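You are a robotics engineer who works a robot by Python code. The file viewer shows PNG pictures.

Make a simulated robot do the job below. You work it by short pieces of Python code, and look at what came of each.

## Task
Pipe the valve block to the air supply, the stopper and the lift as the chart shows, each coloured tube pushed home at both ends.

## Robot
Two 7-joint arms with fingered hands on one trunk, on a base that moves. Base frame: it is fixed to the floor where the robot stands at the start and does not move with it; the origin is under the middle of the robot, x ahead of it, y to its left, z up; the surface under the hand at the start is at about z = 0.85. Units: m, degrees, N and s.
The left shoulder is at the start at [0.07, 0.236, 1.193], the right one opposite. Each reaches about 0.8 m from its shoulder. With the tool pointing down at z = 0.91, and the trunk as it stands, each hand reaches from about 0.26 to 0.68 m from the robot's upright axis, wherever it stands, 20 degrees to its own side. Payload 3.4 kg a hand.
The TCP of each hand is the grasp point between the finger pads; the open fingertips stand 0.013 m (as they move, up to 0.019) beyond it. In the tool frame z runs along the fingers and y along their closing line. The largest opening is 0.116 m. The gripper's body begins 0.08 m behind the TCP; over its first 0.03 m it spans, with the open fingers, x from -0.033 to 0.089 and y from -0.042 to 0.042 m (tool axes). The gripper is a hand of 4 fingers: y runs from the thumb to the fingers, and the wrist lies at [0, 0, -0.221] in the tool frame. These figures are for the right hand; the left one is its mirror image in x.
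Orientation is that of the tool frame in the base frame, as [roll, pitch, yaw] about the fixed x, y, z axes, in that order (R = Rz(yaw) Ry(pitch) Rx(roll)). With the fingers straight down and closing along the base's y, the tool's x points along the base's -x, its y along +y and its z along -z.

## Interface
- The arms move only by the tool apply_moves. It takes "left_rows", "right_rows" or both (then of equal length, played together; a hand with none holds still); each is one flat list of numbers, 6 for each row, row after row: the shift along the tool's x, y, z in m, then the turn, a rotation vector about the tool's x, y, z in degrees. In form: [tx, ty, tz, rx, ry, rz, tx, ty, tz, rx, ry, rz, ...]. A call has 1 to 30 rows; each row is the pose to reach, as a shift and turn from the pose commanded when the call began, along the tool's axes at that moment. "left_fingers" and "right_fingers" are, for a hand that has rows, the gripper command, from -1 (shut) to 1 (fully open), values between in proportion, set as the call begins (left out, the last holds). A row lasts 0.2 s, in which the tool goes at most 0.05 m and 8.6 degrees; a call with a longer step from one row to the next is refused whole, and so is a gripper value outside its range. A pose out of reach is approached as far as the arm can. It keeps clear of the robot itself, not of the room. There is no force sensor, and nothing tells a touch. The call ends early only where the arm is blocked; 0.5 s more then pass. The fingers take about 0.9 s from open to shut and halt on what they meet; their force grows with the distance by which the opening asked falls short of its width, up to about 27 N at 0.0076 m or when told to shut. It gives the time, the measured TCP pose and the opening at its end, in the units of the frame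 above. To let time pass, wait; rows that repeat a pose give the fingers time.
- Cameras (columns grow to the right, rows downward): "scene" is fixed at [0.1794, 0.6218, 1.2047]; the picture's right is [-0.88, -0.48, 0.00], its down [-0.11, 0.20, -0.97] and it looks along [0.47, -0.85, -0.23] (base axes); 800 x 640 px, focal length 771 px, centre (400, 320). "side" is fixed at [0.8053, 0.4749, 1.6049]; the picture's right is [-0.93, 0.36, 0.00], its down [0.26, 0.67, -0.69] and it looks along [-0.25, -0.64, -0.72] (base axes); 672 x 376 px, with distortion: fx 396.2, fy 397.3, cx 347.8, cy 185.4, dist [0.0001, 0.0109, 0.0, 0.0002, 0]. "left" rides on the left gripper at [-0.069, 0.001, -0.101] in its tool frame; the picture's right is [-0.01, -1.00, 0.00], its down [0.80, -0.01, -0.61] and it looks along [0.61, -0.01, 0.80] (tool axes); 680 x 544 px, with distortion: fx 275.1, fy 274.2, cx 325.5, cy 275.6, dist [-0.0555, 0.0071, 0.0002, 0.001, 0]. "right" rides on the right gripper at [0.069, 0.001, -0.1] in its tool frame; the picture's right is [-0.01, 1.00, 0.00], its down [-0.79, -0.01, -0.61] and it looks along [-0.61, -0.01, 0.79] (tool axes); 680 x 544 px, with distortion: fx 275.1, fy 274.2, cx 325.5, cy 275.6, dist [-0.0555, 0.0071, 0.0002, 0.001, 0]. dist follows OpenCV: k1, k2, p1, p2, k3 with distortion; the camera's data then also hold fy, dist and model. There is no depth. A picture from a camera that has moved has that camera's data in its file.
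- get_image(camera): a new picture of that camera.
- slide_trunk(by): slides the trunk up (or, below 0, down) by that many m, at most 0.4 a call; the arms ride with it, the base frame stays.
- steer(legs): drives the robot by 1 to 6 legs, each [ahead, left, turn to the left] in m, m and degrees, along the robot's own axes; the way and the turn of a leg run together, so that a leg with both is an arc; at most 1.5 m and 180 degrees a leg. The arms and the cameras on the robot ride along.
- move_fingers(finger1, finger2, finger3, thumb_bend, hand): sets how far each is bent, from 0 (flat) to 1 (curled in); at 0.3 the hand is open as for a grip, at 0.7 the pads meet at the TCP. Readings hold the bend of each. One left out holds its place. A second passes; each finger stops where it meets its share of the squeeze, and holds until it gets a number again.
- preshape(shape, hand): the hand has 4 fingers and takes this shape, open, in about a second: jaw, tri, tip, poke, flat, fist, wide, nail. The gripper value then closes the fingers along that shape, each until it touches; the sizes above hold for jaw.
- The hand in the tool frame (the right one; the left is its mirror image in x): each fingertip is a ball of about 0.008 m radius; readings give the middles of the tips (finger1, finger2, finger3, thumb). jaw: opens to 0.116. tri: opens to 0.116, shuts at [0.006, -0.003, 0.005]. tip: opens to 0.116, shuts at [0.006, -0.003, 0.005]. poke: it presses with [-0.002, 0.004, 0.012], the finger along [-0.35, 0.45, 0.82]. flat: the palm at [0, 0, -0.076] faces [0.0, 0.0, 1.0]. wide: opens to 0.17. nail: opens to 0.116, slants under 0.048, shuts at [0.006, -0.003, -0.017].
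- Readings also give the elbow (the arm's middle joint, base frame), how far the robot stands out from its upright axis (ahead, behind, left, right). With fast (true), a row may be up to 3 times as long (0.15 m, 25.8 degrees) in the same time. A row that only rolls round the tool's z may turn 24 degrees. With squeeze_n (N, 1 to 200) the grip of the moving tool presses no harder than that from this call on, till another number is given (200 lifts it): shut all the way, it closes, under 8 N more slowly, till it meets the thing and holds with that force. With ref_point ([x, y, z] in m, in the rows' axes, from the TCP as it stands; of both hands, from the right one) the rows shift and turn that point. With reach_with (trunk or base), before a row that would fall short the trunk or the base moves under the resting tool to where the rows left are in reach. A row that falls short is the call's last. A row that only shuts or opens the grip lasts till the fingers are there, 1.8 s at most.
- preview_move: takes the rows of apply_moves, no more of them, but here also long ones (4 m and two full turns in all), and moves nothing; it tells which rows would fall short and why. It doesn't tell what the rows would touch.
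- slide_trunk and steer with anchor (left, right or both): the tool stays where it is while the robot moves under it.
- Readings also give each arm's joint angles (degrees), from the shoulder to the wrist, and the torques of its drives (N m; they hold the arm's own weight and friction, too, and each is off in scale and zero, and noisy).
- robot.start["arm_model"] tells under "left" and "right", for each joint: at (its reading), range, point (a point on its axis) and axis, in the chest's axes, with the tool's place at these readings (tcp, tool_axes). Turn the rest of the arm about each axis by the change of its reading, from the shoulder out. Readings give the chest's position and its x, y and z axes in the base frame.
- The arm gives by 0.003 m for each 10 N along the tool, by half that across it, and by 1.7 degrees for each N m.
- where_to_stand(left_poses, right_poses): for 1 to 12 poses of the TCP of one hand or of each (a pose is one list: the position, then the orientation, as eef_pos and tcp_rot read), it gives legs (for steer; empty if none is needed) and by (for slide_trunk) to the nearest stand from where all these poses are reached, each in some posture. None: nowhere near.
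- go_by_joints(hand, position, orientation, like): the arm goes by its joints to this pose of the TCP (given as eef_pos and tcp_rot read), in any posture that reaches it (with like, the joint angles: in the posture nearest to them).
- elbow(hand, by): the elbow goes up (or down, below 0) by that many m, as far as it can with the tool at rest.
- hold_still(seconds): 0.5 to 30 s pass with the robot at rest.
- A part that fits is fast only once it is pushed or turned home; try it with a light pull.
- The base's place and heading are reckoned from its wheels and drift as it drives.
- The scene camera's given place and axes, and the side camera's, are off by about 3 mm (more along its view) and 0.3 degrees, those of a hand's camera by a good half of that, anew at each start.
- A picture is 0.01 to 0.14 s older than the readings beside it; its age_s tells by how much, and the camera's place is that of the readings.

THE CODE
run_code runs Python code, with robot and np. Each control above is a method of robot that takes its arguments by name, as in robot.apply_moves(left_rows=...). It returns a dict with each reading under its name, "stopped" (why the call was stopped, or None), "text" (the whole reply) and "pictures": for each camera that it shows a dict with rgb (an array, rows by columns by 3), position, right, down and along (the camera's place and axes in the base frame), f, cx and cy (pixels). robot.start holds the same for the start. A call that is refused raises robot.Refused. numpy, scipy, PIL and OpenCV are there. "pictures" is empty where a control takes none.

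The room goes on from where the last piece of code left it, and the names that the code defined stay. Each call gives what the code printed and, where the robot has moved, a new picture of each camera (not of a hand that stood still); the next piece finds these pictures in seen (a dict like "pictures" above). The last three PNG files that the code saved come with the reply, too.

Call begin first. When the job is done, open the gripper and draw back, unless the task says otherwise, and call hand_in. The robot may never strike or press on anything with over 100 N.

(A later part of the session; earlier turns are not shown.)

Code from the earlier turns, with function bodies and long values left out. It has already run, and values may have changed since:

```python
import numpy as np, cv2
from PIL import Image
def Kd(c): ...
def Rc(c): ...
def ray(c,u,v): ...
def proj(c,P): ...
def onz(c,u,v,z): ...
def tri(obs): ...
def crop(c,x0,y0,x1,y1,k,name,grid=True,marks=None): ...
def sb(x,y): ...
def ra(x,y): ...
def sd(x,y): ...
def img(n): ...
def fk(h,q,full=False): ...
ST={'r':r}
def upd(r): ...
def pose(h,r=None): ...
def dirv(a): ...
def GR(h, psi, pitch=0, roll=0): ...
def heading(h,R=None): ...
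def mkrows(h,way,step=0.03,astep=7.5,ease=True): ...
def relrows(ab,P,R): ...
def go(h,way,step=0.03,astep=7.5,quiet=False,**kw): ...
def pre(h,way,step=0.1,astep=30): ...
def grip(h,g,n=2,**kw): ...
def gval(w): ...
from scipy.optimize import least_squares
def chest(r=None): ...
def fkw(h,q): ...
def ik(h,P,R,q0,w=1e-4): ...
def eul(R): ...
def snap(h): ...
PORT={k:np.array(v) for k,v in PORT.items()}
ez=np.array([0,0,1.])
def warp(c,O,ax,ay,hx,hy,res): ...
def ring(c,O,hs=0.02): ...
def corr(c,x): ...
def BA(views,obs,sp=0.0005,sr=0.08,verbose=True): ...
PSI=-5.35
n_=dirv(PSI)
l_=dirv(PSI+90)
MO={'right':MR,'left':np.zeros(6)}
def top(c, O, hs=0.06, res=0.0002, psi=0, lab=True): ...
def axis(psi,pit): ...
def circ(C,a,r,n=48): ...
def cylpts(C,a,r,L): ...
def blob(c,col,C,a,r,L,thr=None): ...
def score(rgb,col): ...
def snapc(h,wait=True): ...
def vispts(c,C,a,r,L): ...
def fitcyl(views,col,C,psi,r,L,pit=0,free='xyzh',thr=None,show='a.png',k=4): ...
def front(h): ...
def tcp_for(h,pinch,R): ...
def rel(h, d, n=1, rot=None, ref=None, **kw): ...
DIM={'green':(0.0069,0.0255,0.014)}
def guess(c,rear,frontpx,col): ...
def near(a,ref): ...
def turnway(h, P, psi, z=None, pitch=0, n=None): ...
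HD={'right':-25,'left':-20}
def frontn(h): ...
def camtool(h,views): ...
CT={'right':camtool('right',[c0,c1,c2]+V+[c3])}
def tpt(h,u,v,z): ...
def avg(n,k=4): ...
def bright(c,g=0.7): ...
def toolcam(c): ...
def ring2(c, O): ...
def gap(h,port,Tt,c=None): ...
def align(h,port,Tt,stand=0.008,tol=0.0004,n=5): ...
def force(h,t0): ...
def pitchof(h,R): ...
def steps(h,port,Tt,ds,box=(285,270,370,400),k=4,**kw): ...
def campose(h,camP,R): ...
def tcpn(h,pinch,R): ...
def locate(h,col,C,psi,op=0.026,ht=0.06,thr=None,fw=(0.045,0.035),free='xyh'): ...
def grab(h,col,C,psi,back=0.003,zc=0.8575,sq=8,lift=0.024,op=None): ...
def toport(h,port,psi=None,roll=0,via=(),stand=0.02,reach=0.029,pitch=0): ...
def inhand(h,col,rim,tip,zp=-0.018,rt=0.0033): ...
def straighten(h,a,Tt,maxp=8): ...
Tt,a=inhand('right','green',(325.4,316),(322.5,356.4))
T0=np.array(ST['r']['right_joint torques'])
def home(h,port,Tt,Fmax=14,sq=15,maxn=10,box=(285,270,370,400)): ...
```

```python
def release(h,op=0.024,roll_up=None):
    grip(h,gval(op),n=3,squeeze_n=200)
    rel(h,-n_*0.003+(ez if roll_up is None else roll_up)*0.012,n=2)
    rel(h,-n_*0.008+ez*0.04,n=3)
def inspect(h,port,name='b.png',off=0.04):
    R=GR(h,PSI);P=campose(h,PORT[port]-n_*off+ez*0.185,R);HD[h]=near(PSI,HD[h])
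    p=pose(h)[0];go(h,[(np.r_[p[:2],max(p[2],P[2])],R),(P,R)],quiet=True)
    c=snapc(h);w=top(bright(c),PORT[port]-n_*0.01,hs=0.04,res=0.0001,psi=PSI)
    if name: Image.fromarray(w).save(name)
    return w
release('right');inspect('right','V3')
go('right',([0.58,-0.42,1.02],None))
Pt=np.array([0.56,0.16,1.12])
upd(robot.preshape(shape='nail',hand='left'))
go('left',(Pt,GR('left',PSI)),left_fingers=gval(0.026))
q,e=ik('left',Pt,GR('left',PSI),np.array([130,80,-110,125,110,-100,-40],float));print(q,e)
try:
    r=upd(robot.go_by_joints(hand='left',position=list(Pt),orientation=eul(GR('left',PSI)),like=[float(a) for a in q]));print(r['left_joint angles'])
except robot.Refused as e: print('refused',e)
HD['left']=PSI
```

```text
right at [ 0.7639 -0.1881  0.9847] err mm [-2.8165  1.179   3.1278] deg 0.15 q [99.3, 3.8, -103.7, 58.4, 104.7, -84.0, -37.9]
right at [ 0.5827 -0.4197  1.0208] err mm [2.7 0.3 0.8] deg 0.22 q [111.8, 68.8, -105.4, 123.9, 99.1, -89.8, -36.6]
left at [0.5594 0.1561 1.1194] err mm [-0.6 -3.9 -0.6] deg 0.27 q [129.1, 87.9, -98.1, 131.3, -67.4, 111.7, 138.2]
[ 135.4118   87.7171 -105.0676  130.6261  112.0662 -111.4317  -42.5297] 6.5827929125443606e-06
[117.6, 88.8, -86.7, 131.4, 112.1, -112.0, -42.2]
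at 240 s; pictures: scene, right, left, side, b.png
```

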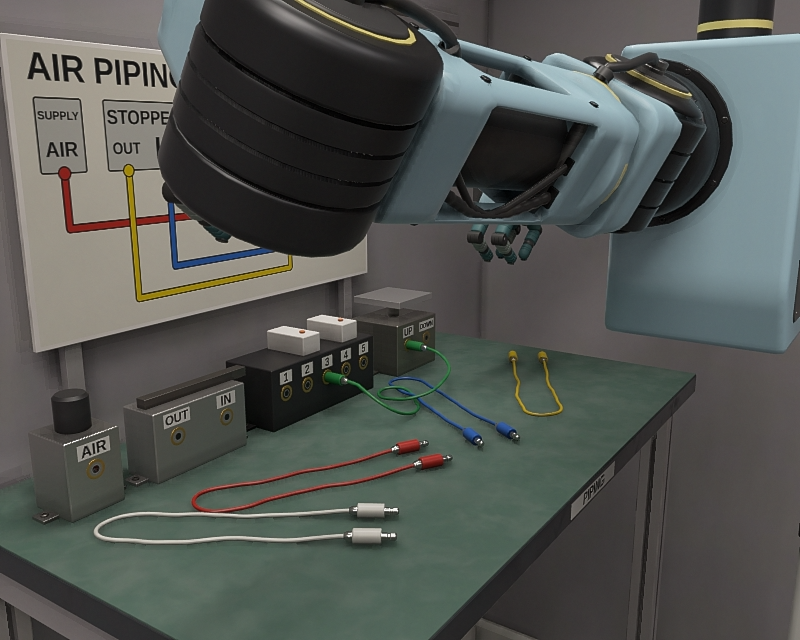

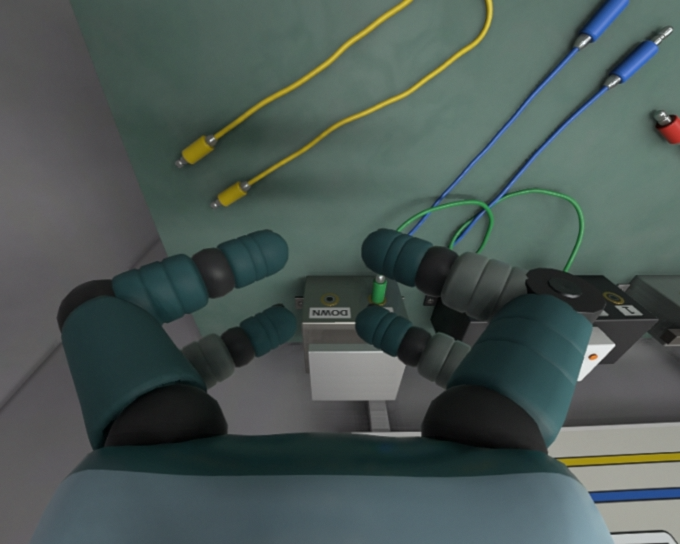

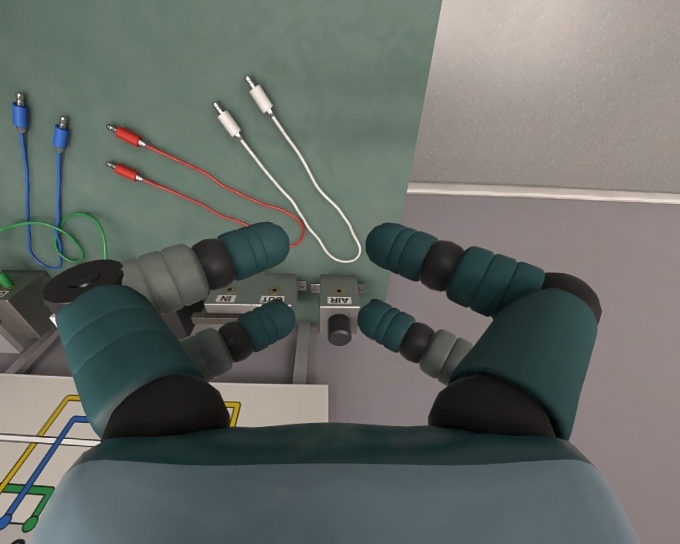

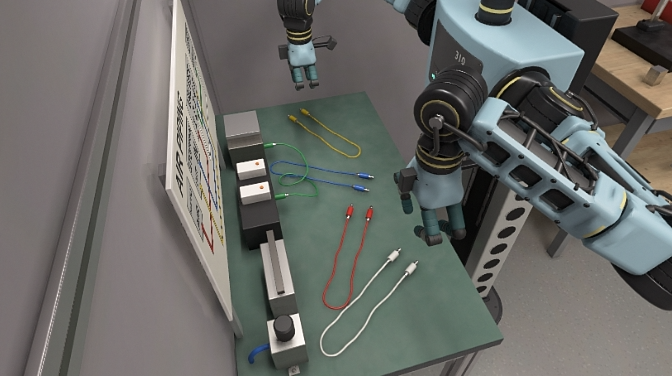

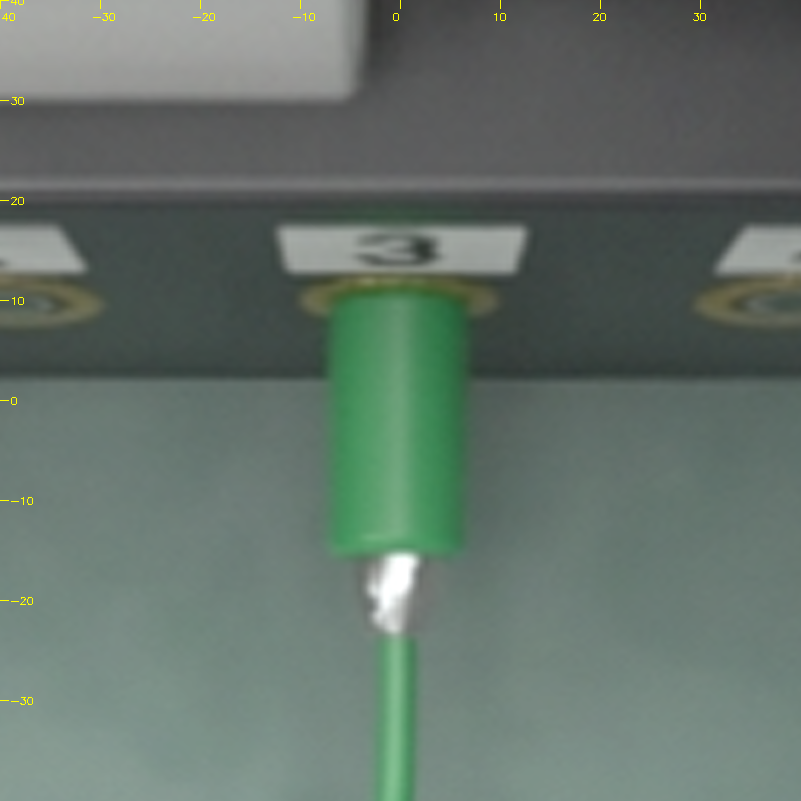

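```python
SL=[]
grip('left',1)
for P,ps,pi in [([0.66,0.16,0.99],PSI,0),([0.705,0.17,0.91],PSI,0),([0.66,0.15,0.93],PSI,20),([0.68,0.10,0.92],PSI+25,0),([0.695,0.04,0.91],PSI,0),([0.69,0.02,0.99],PSI,0),([0.65,0.03,0.93],PSI,20),([0.68,0.08,0.93],PSI-30,0),([0.68,-0.06,0.92],PSI,0),([0.66,-0.09,0.95],PSI+25,0),([0.66,-0.12,0.97],PSI,0),([0.65,-0.05,0.94],PSI-30,10)]:
    go('left',(P,GR('left',ps,pi)));upd(robot.hold_still(seconds=0.5));SL.append(snap('left'))
HD['left']=PSI-30
for k in ('IN','OUT','AIR'): PORT[k]=PORT[k]+[0.004,0,0]
OL=[];tiles=[]
for vi,c in enumerate(SL):
    for k,O in PORT.items():
        if k in('V3','UP','DOWN'): continue
        uv=proj(c,O)[0]
        if 0.05<(O-c['position'])@c['along'] and 20<uv[0]<660 and 20<uv[1]<420 and np.linalg.norm(O-c['position'])<0.3:
            Pw,uv,sc_,w=ring(c,O)
            if sc_>0.78:
                OL.append((vi,k,uv,sc_));tiles.append(w);print(vi,k,(Pw-O)*1000,'%.2f'%sc_)
while len(tiles)%8: tiles.append(tiles[0]*0)
Image.fromarray(np.vstack([np.hstack(tiles[i:i+8]) for i in range(0,len(tiles),8)])).save('a.png')
ML,pl=BA(SL,OL,sp=0.0007)
```

```text
left at [0.6596 0.1599 0.9929] err mm [-0.4 -0.1  2.9] deg 0.55 q [99.4, 78.9, -97.4, 117.5, 92.0, -90.8, -51.3]
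left at [0.7039 0.1705 0.9092] err mm [-1.1  0.5 -0.8] deg 0.45 q [90.2, 71.0, -102.7, 103.3, 87.4, -77.7, -56.7]
left at [0.6612 0.1486 0.93  ] err mm [ 1.2 -1.4  0. ] deg 0.29 q [88.9, 89.6, -102.6, 133.1, 64.7, -66.3, -40.2]
left at [0.6807 0.1008 0.9197] err mm [ 0.7  0.8 -0.3] deg 0.29 q [89.7, 65.6, -101.1, 111.6, 85.7, -79.6, -18.0]
left at [0.6928 0.0387 0.9099] err mm [-2.2 -1.3 -0.1] deg 0.23 q [87.6, 53.9, -100.0, 107.0, 84.9, -78.7, -35.7]
left at [0.6911 0.0211 0.9907] err mm [1.1 1.1 0.7] deg 0.23 q [96.7, 52.2, -96.2, 108.7, 93.3, -87.9, -33.3]
left at [0.6501 0.03   0.9284] err mm [ 0.1  0.  -1.6] deg 0.53 q [89.2, 65.5, -103.5, 134.7, 60.3, -74.4, -14.6]
left at [0.6808 0.0796 0.9308] err mm [ 0.8 -0.4  0.8] deg 0.36 q [92.0, 62.5, -102.3, 112.0, 86.9, -79.5, -69.8]
left at [ 0.6809 -0.0612  0.918 ] err mm [ 0.9 -1.2 -2. ] deg 0.27 q [90.1, 37.0, -101.1, 103.3, 87.1, -79.0, -22.8]
left at [ 0.6602 -0.0896  0.951 ] err mm [0.2 0.4 1. ] deg 0.55 q [92.0, 33.6, -97.6, 106.0, 89.4, -83.5, 7.6]
left at [ 0.6603 -0.121   0.9697] err mm [ 0.3 -1.  -0.3] deg 0.46 q [93.5, 27.7, -96.7, 101.8, 92.1, -84.5, -15.2]
left at [ 0.6488 -0.0483  0.9392] err mm [-1.2  1.7 -0.8] deg 0.40 q [91.0, 49.3, -100.6, 122.3, 77.8, -73.9, -44.8]
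0 OUT [-0.2751 -2.9373 -3.7389] 0.86
0 AIR [-0.0851 -0.9087 -2.98  ] 0.89
1 IN [-0.4454 -4.7564 -2.0733] 0.89
1 AIR [-0.1477 -1.577  -2.278 ] 0.94
2 OUT [-0.2036 -2.1741 -3.4517] 0.93
2 AIR [-0.1099 -1.1734 -3.1699] 0.93
3 OUT [-0.1043 -1.1142 -4.1964] 0.90
3 AIR [ 0.0933  0.9961 -3.7538] 0.91
4 V2 [-0.0691 -0.7383 -0.933 ] 0.91
4 IN [-0.2683 -2.8645 -2.6442] 0.91
4 OUT [-0.0992 -1.0594 -2.8646] 0.91
5 IN [-0.2333 -2.4908 -1.9869] 0.87
5 OUT [-0.1363 -1.4552 -2.3188] 0.86
6 IN [-0.1631 -1.7412 -1.5366] 0.93
6 OUT [-0.0407 -0.4347 -1.6077] 0.92
7 IN [-0.3924 -4.1907 -1.2974] 0.89
7 OUT [-0.2473 -2.6413 -1.5246] 0.92
8 V1 [ 0.1649  1.7609 -2.1272] 0.94
8 V5 [-0.1246 -1.3305 -2.7249] 0.87
8 IN [-0.0839 -0.8958 -3.7713] 0.92
8 AIR [ 0.1703  1.8185 -3.0205] 0.86
9 V1 [ 0.0551  0.5885 -2.6534] 0.91
9 V4 [-0.0999 -1.0664 -3.2394] 0.92
9 V5 [-0.1545 -1.6503 -3.4007] 0.91
9 IN [-0.2057 -2.1969 -4.5257] 0.87
10 V1 [ 0.1763  1.8827 -0.0704] 0.90
10 V2 [ 0.1304  1.3929 -0.2729] 0.91
11 V1 [ 0.2124  2.2681 -0.6937] 0.93
11 V2 [ 0.1527  1.6309 -0.7452] 0.92
11 OUT [ 0.0111  0.119  -2.5535] 0.93
mount [-0.9545  0.621   0.379 ] [ 0.0081  0.0208 -0.0566] sd [1.2137 1.4249 1.4107] [0.1514 0.144  0.1363]
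views mm [[ 0.0202  0.1058  0.3671]
 [ 0.3678 -0.2692  0.0408]
 [ 0.0563  0.6021 -0.5008]
 [-0.9848  0.3767 -0.0401]
 [-0.0291 -0.0187  0.0869]
 [ 0.1207 -0.7881 -0.3127]
 [-0.6517 -0.568   0.0351]
 [ 0.6961 -0.9289  0.3552]
 [-0.3679  0.6988 -0.125 ]
 [ 0.8292  1.0333 -0.2514]
 [ 0.0952 -0.5733  0.034 ]
 [-0.3994  0.393   0.3326]]
px rms 0.07522569024435137
AIR [0.7701 0.1631 0.8961] n 0.7516 l 0.2342
IN [ 0.7537 -0.0061  0.8964] n 0.7509 l 0.0642
OUT [0.7606 0.0637 0.8963] n 0.7513 l 0.1344
V1 [ 0.7437 -0.1053  0.8967] n 0.7502 l -0.0355
V2 [ 0.7398 -0.1451  0.8968] n 0.7501 l -0.0755
V4 [ 0.751  -0.2393  0.8753] n 0.7701 l -0.1683
V5 [ 0.7279 -0.2628  0.8973] n 0.7492 l -0.1938
at 265 s; pictures: scene, left, side, a.png
```

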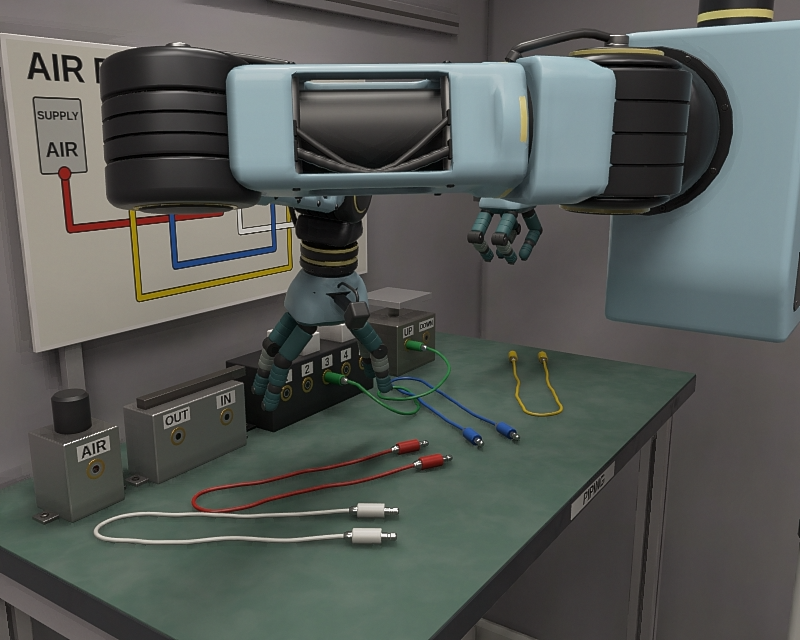

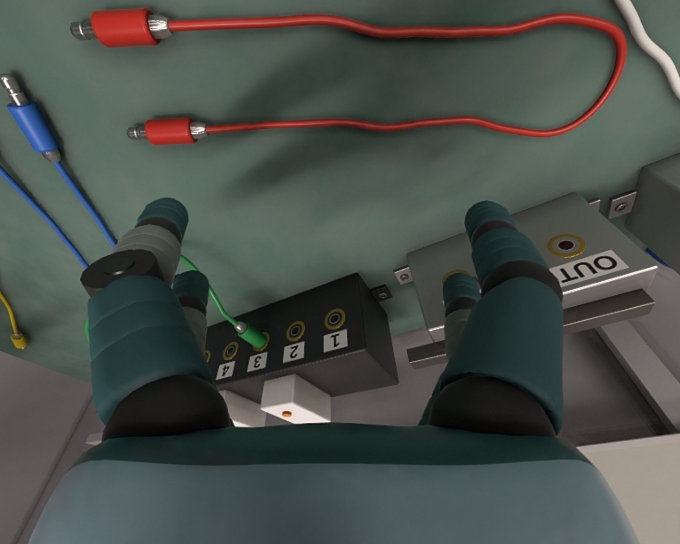

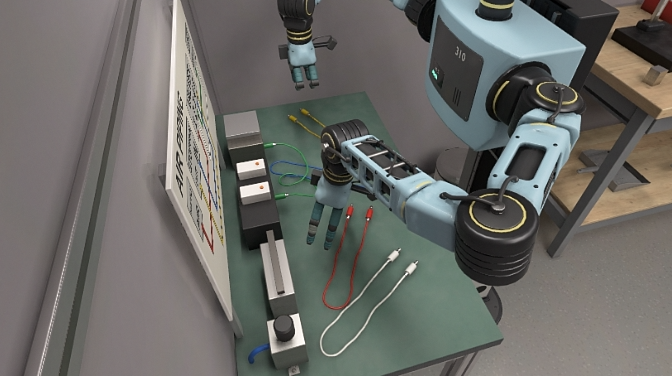

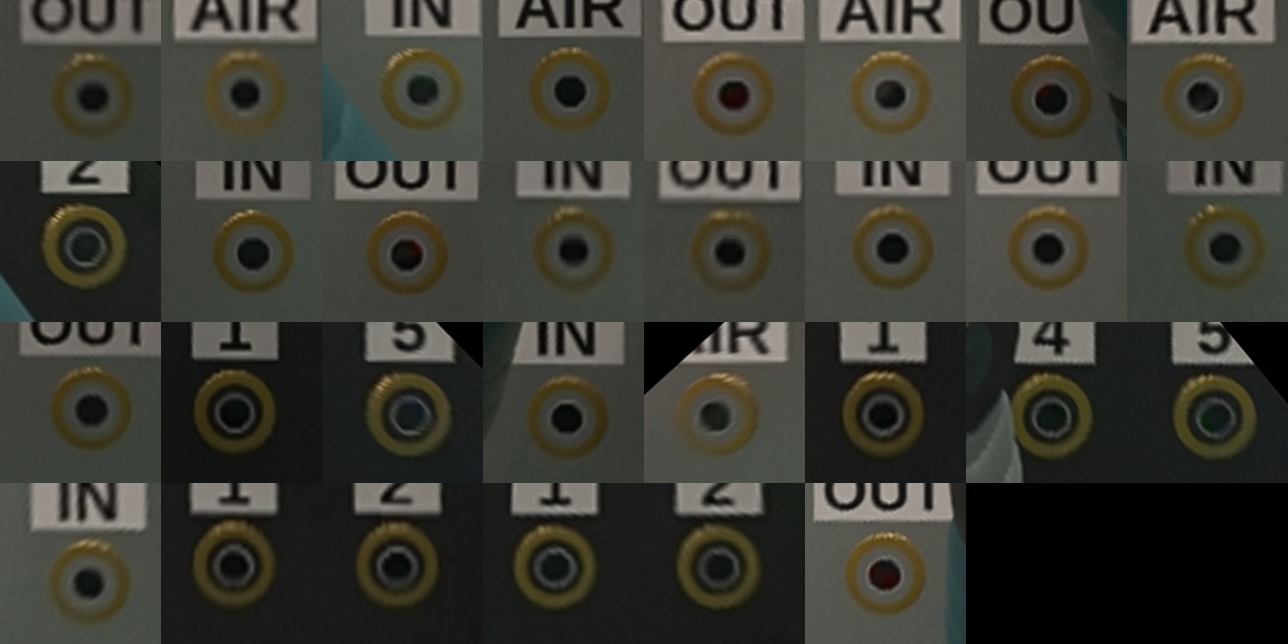

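```python
MO['left']=ML
for k in ('AIR','IN','OUT'): PORT[k]=pl[k]
PL={'V1':pl['V1'],'V2':pl['V2']}
SLc=[corr(c,ML) for c in SL];CT['left']=camtool('left',SLc);print(CT['left']['position'])
go('left',[([0.62,0.0,1.0],None),([0.58,0.16,1.02],GR('left',PSI))],left_fingers=gval(0.026));HD['left']=PSI
DIM['blue']=(0.0075,0.030,0.016);DIM['red']=(0.008,0.027,0.015);DIM['white']=(0.008,0.027,0.015);DIM['yellow']=(0.008,0.027,0.015)
go('right',turnway('right',[0.56,-0.25,0.96],90),quiet=True)
C,psi=locate('right','blue',np.array([0.521,-0.172,0.859]),145,free='xyhrL',fw=(0.07,0.04))
print(ST['r']['right_joint angles'])
Image.fromarray(top(ST['V'][0],C,hs=0.04,res=0.0001,psi=psi)).save('b.png')
```

```text
[-0.0685  0.0003 -0.1002]
left at [0.5815 0.1603 1.0204] err mm [1.5 0.3 0.4] deg 0.29 q [98.1, 92.5, -90.4, 134.8, 95.2, -95.3, -46.7]
fit C [ 0.5232 -0.1714  0.8585] head 139.1 pitch 0.0 r 6.45 L 25.4 rms 0.35
fit C [ 0.5232 -0.1705  0.8585] head 139.1 pitch 0.0 r 6.55 L 25.1 rms 0.48
fit C [ 0.5232 -0.1711  0.8585] head 138.9 pitch 0.0 r 6.51 L 25.3 rms 0.75
[95.3, 15.7, -109.8, 121.4, 84.7, -71.7, -129.3]
at 275 s; pictures: scene, right, left, side, f.png, b.png
```

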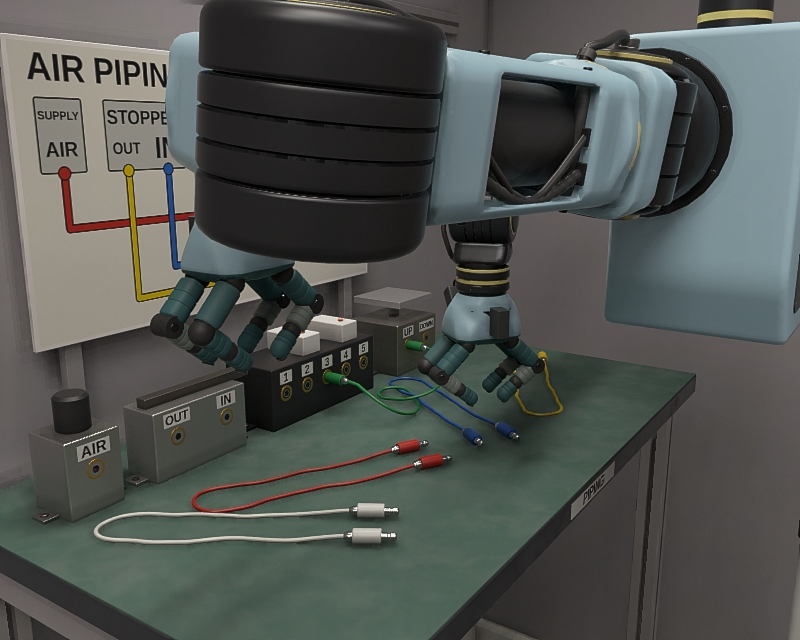

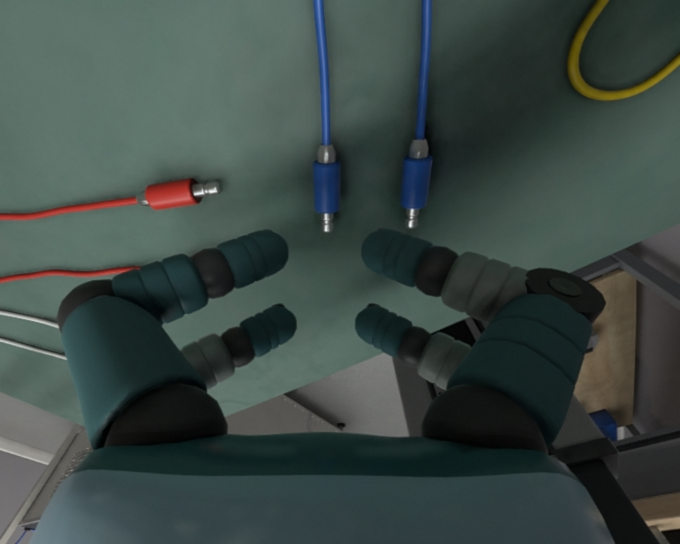

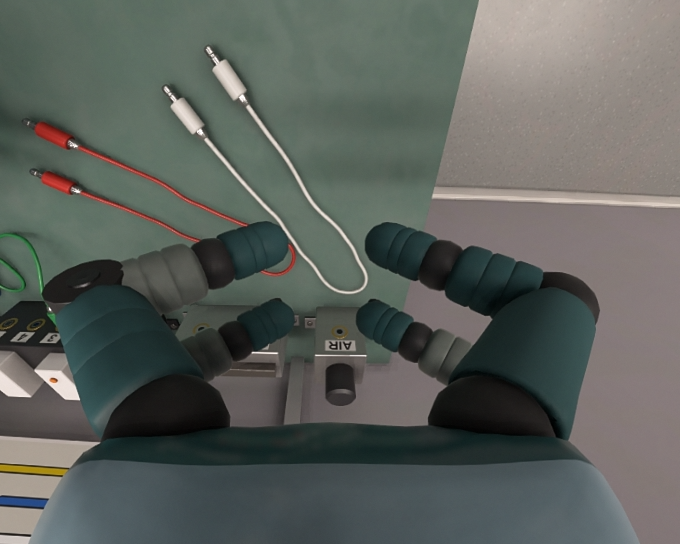

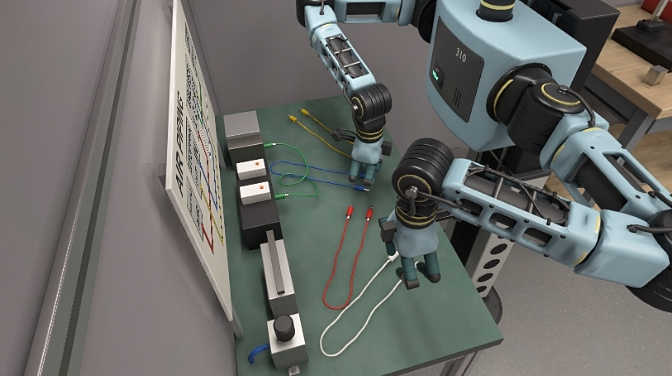

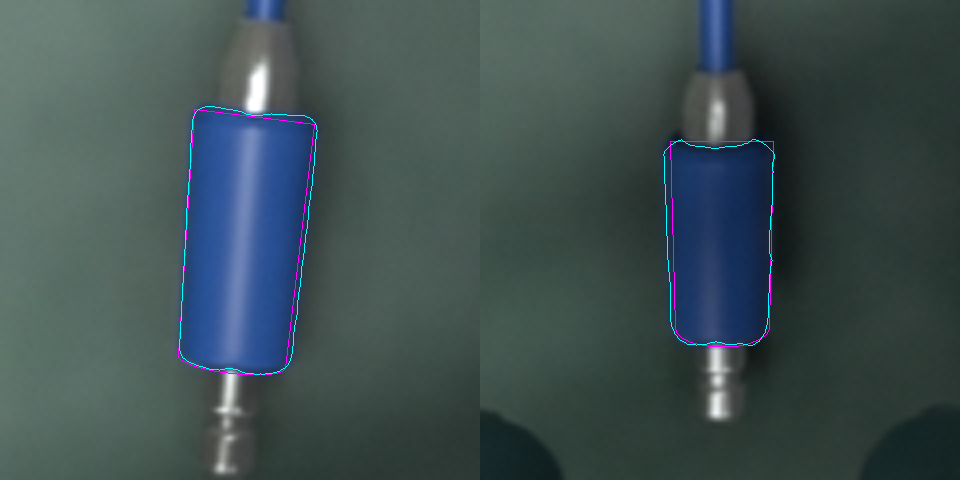

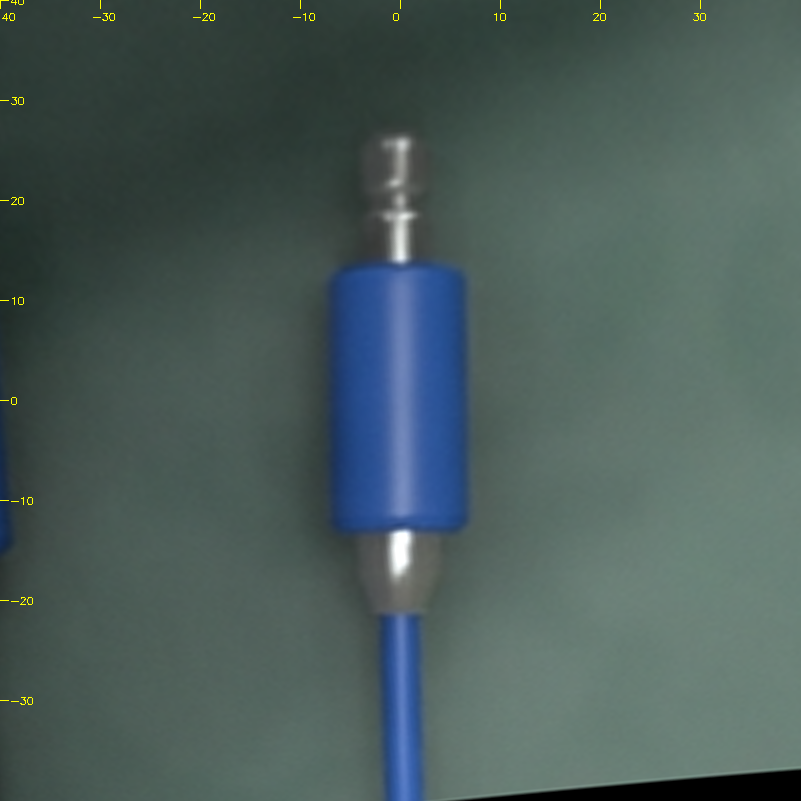

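```python
for k in DIM: DIM[k]=(0.0068,0.026,0.014)
c0,c1=grab('right','blue',C,psi,back=0.0035,op=0.022,zc=0.858)
```

```text
down [ 0.5397 -0.1876  0.8417] [-0.   0.6 -8.3]
[[0.0185, 0.0113, -0.0172], [-0.0194, 0.0132, -0.0168], [-0.0193, -0.0125, -0.0173], [0.0185, -0.0085, -0.0166]]
[[0.0192, 0.0079, -0.017], [-0.0194, 0.0131, -0.0179], [-0.019, -0.0124, -0.0182], [0.0194, -0.0059, -0.0171]]
at 282 s; pictures: scene, right, side, a.png
```

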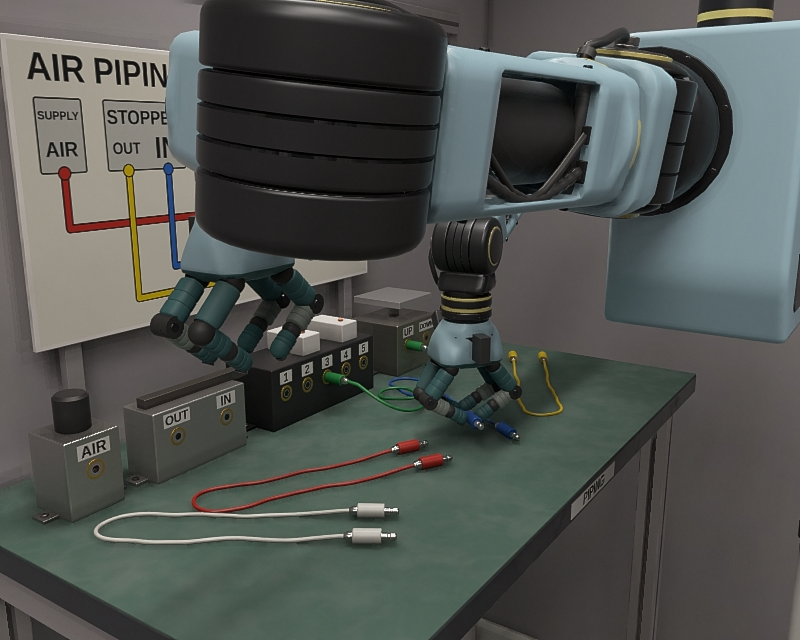

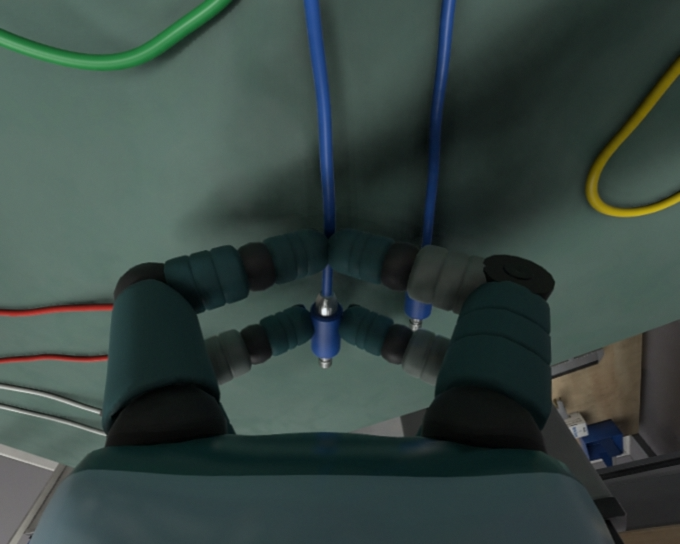

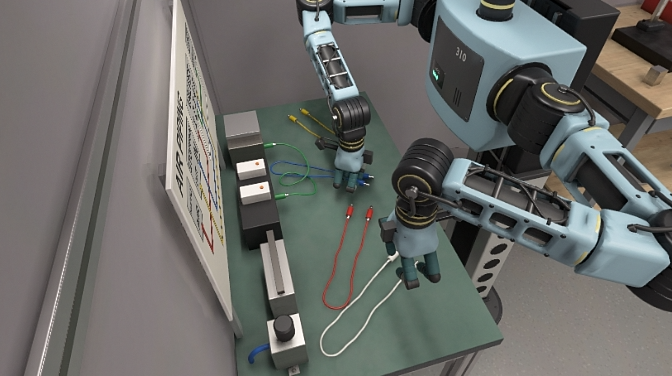

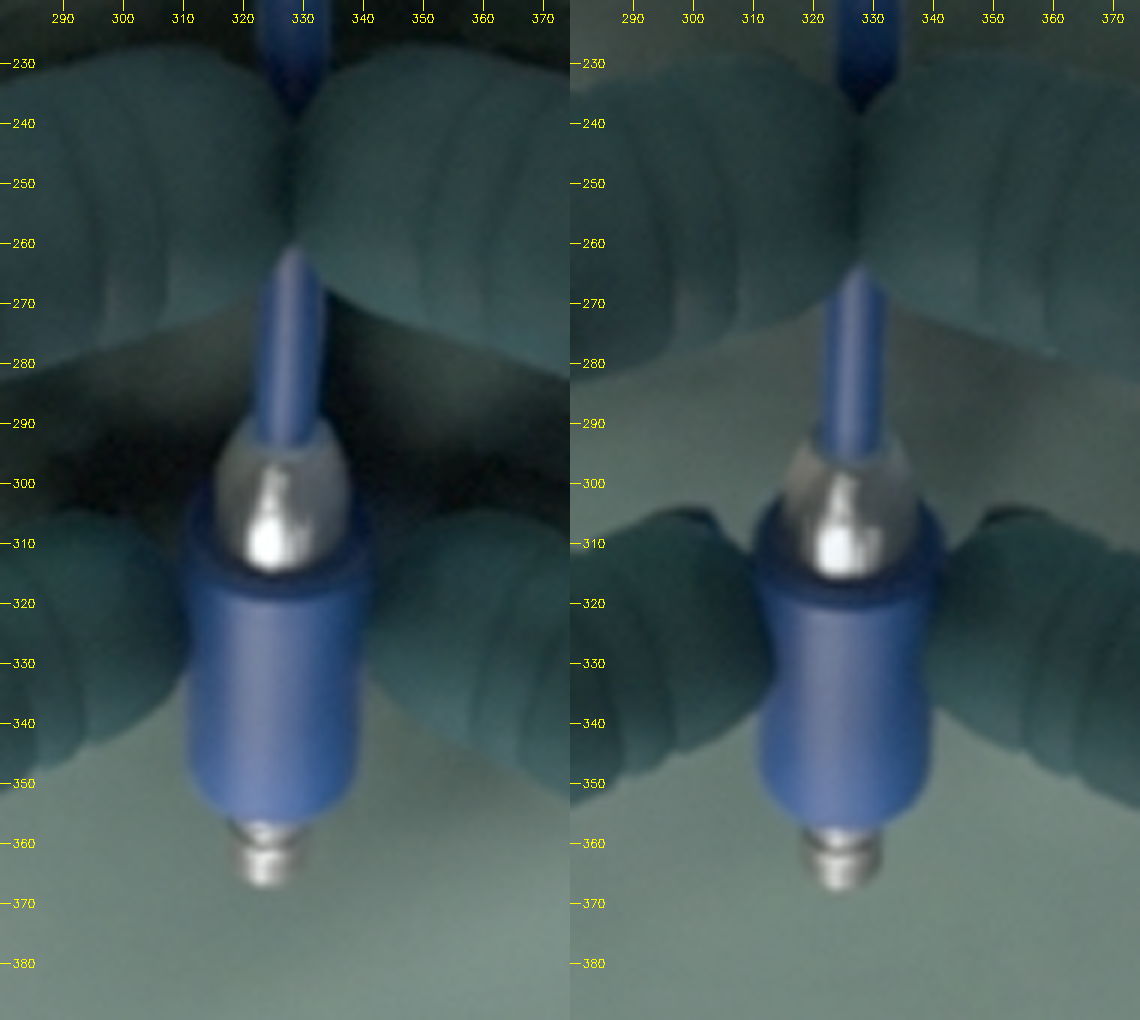

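```python
c=toport('right','V4',roll=14,via=[([0.545,-0.19,0.905],100),([0.58,-0.21,0.915],30)],reach=0.031)
```

```text
right at [ 0.6643 -0.215   0.8785] err mm [ 0.3378 -0.3318 -0.1102] deg 0.61 q [85.9, 30.3, -104.8, 97.6, 89.7, -61.4, -24.2]
[[0.0192, 0.0079, -0.017], [-0.0194, 0.0131, -0.0179], [-0.019, -0.0124, -0.0182], [0.019, -0.0051, -0.0172]]
at 289 s; pictures: scene, right, side, a.png
```

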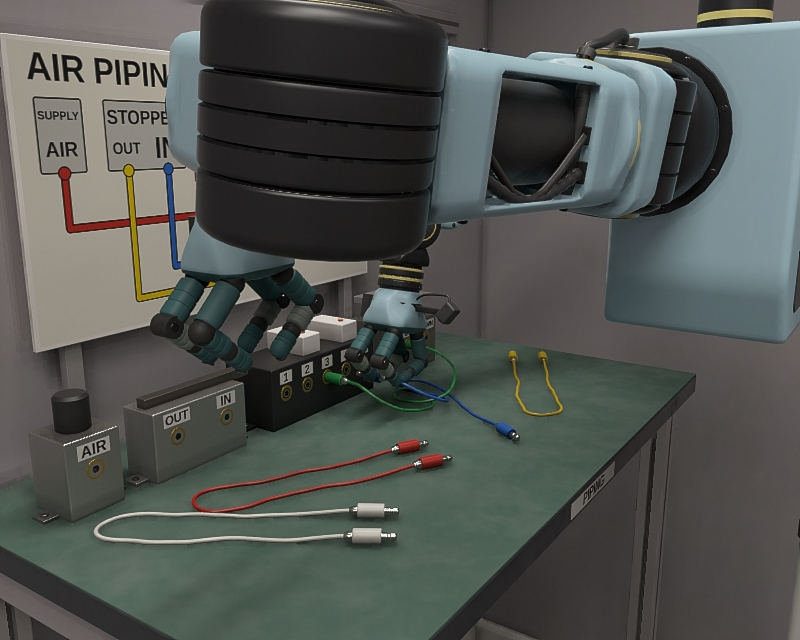

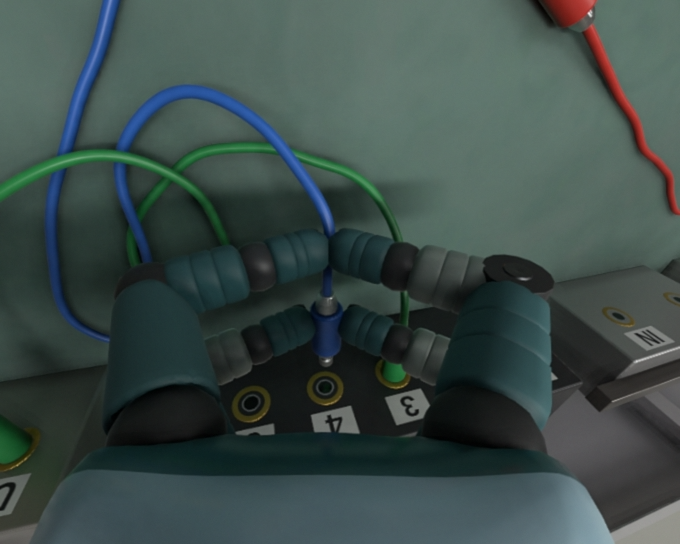

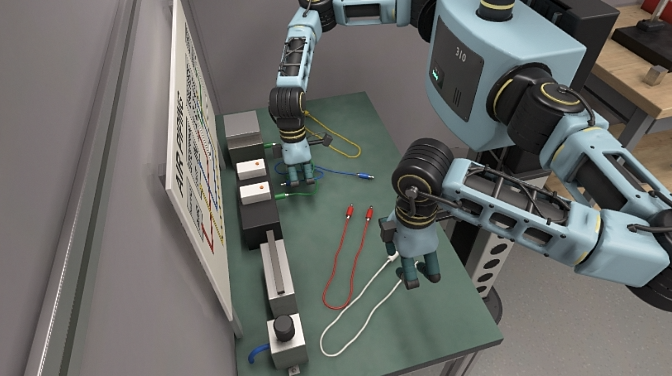

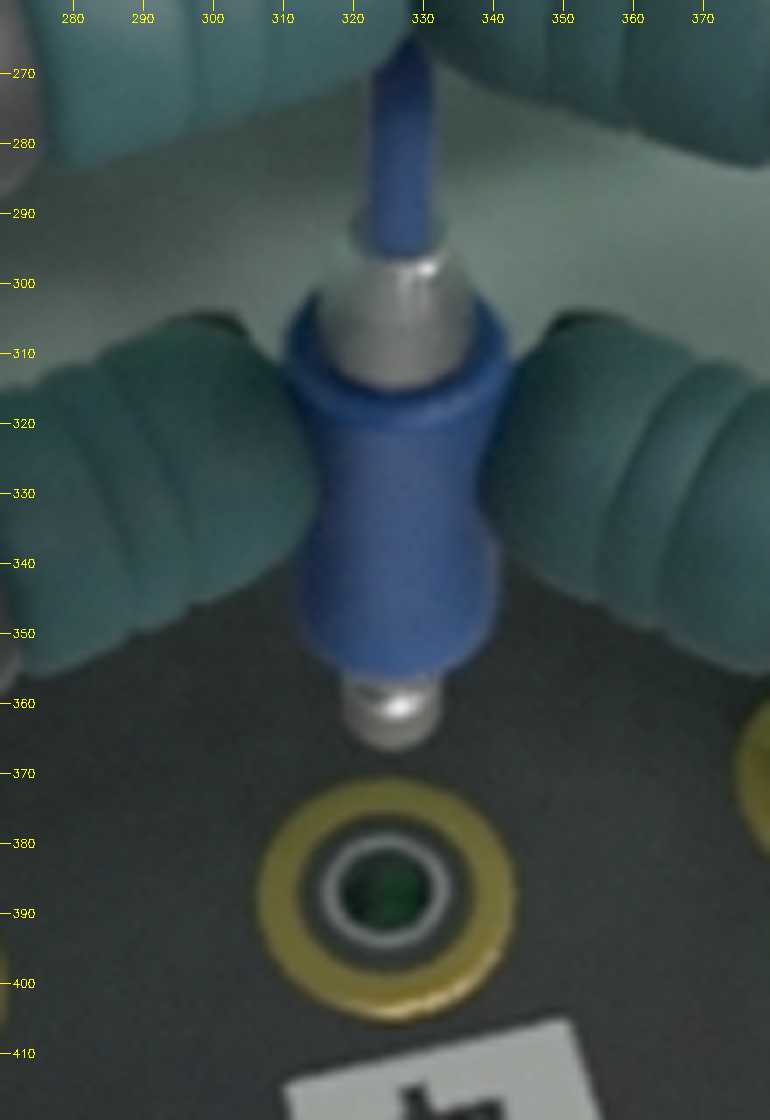

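```python
def feed(h,port,col,rim,tip):
    global T0
    Tt,a=inhand(h,col,rim,tip)
    straighten(h,a,Tt)
    d,c=align(h,port,Tt,stand=0.008)
    T0=np.array(ST['r'][h+'_joint torques'])
    steps(h,port,Tt,[0.004,0.003,0.003,0.003],k=5)
    return Tt
Tt=feed('right','V4','blue',(326.3,320.3),(325.7,359.7))
```

```text
pinch 10.1 mm before rear, pitch -2.0, side -0.6 deg, tipball [-0.0456  0.0001 -0.0171]
turning by [-0.1921 -2.0516  0.114 ]
V4: port-tipball n 23.9 l -1.6 z 1.2 | ring vs map l 0.8 z -0.5 (score 0.96) head -5.5
V4: port-tipball n 7.8 l 0.6 z -0.2 | ring vs map l -0.0 z 1.6 (score 0.97) head -5.5
V4: port-tipball n 8.0 l 0.6 z -0.2 | ring vs map l -0.0 z 1.6 (score 0.97) head -5.5
V4: port-tipball n 7.8 l -0.6 z 0.7 | ring vs map l -0.5 z 0.7 (score 0.96) head -5.4
V4: port-tipball n 7.6 l -0.9 z 0.4 | ring vs map l -0.4 z 0.7 (score 0.96) head -5.4
V4: port-tipball n 5.5 l 0.6 z -1.0 | ring vs map l 0.1 z 0.3 (score 0.95) head -5.4
   F [ 0.6  0.5 -1.4] pitch 2.1 [[-0.0194, 0.0131, -0.0179], [-0.019, -0.0124, -0.0182]]
V4: port-tipball n 3.4 l 1.5 z -1.5 | ring vs map l 0.1 z -0.7 (score 0.94) head -5.4
   F [ 0.7  0.  -1.2] pitch 2.0 [[-0.0194, 0.0131, -0.0179], [-0.019, -0.0124, -0.0182]]
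V4: port-tipball n 0.4 l 1.3 z -1.9 | ring vs map l 1.2 z -0.9 (score 0.94) head -5.3
   F [ 2.7  0.2 -0.7] pitch 2.0 [[-0.0194, 0.0131, -0.0179], [-0.019, -0.0124, -0.0182]]
V4: port-tipball n -3.6 l 1.0 z -0.8 | ring vs map l 0.6 z 0.5 (score 0.88) head -5.4
   F [ 2.5  0.2 -0.7] pitch 2.0 [[-0.0194, 0.0131, -0.0179], [-0.019, -0.0124, -0.0182]]
at 300 s; pictures: scene, right, side, a.png
```

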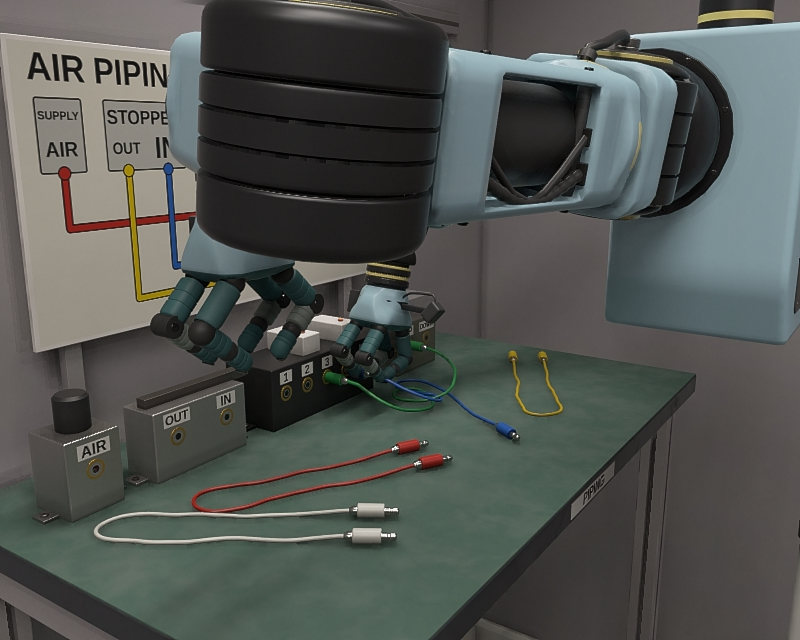

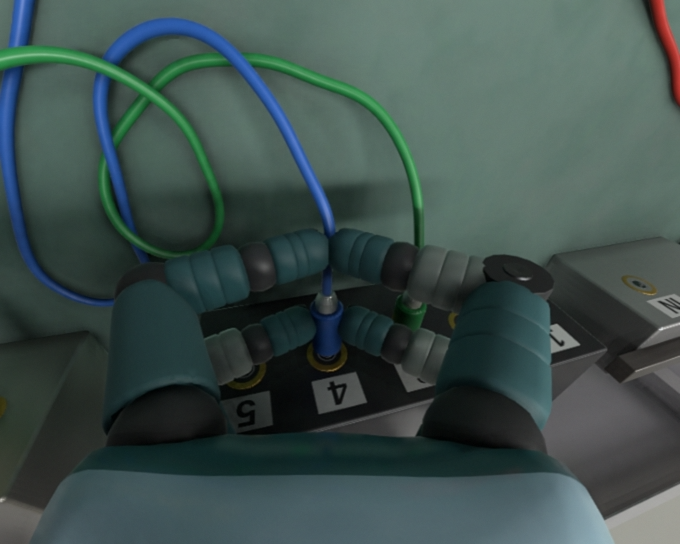

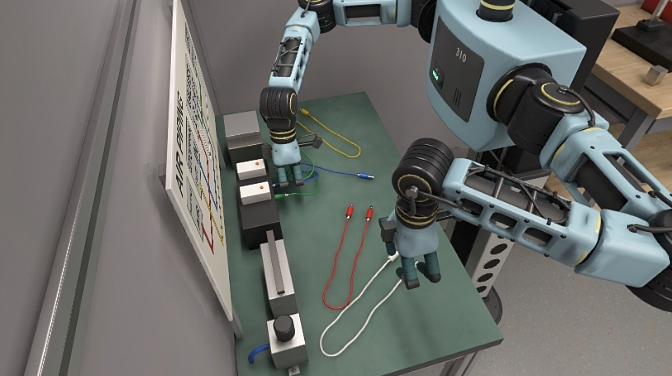

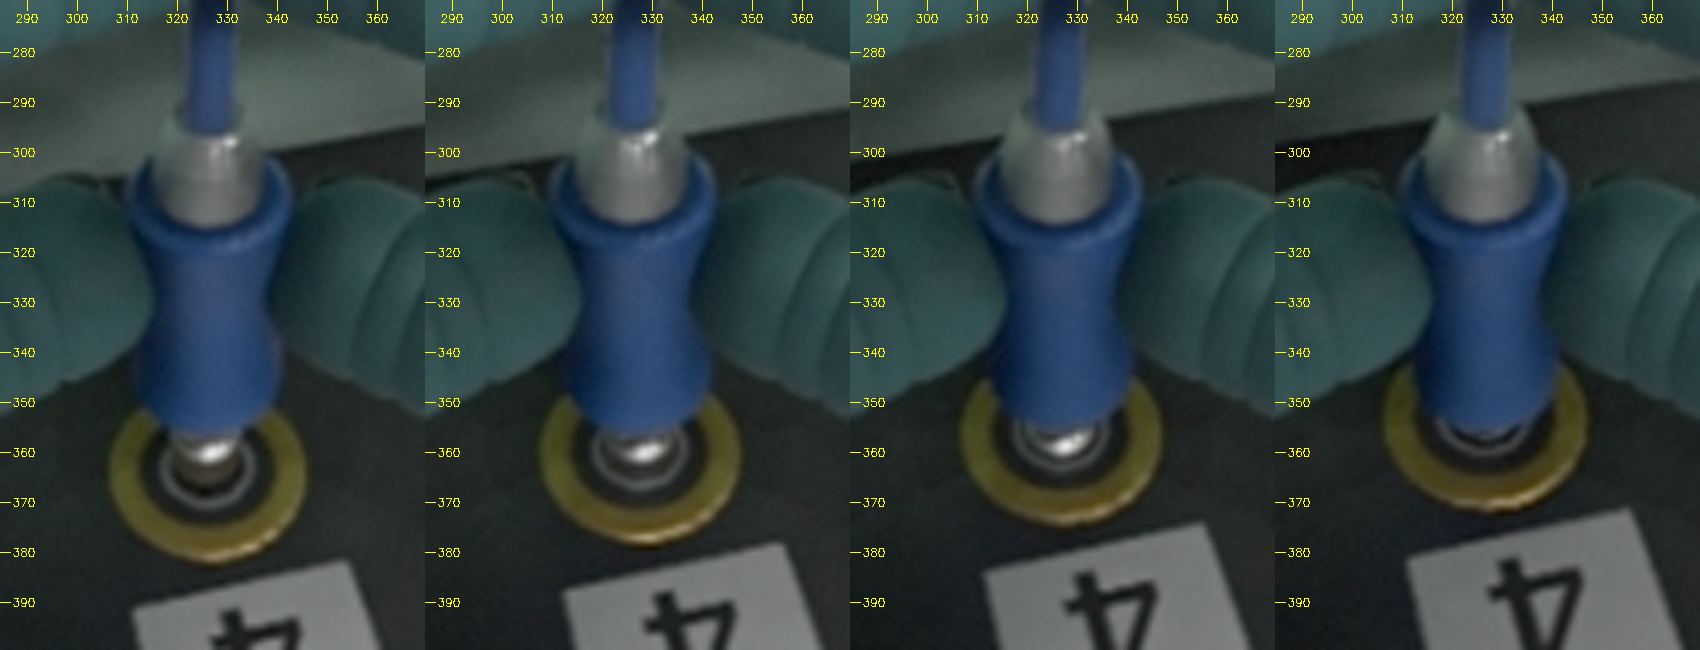

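```python
rel('right',l_*0.0006-ez*0.0009)
home('right','V4',Tt)
```

```text
depth 4.6 F [ 5.6 -0.  -0.7] [[-0.0193, 0.0119, -0.0185], [-0.0191, -0.0107, -0.0184]]
depth 5.3 F [ 8.5 -0.2 -0.1] [[-0.0193, 0.0119, -0.0185], [-0.0191, -0.011, -0.0189]]
depth 10.2 F [ 7.9  0.1 -1.2] [[-0.0193, 0.0119, -0.0185], [-0.0191, -0.011, -0.0189]]
depth 10.8 F [11.5  0.7 -0.4] [[-0.0186, 0.0116, -0.0192], [-0.0191, -0.011, -0.0189]]
depth 11.7 F [14.9 -0.4  0.3] [[-0.0186, 0.0116, -0.0192], [-0.0191, -0.011, -0.0189]]
unloaded depth 9.9 [ 2.7  1.5 -2.1]
at 307 s; pictures: scene, right, side, a.png
```

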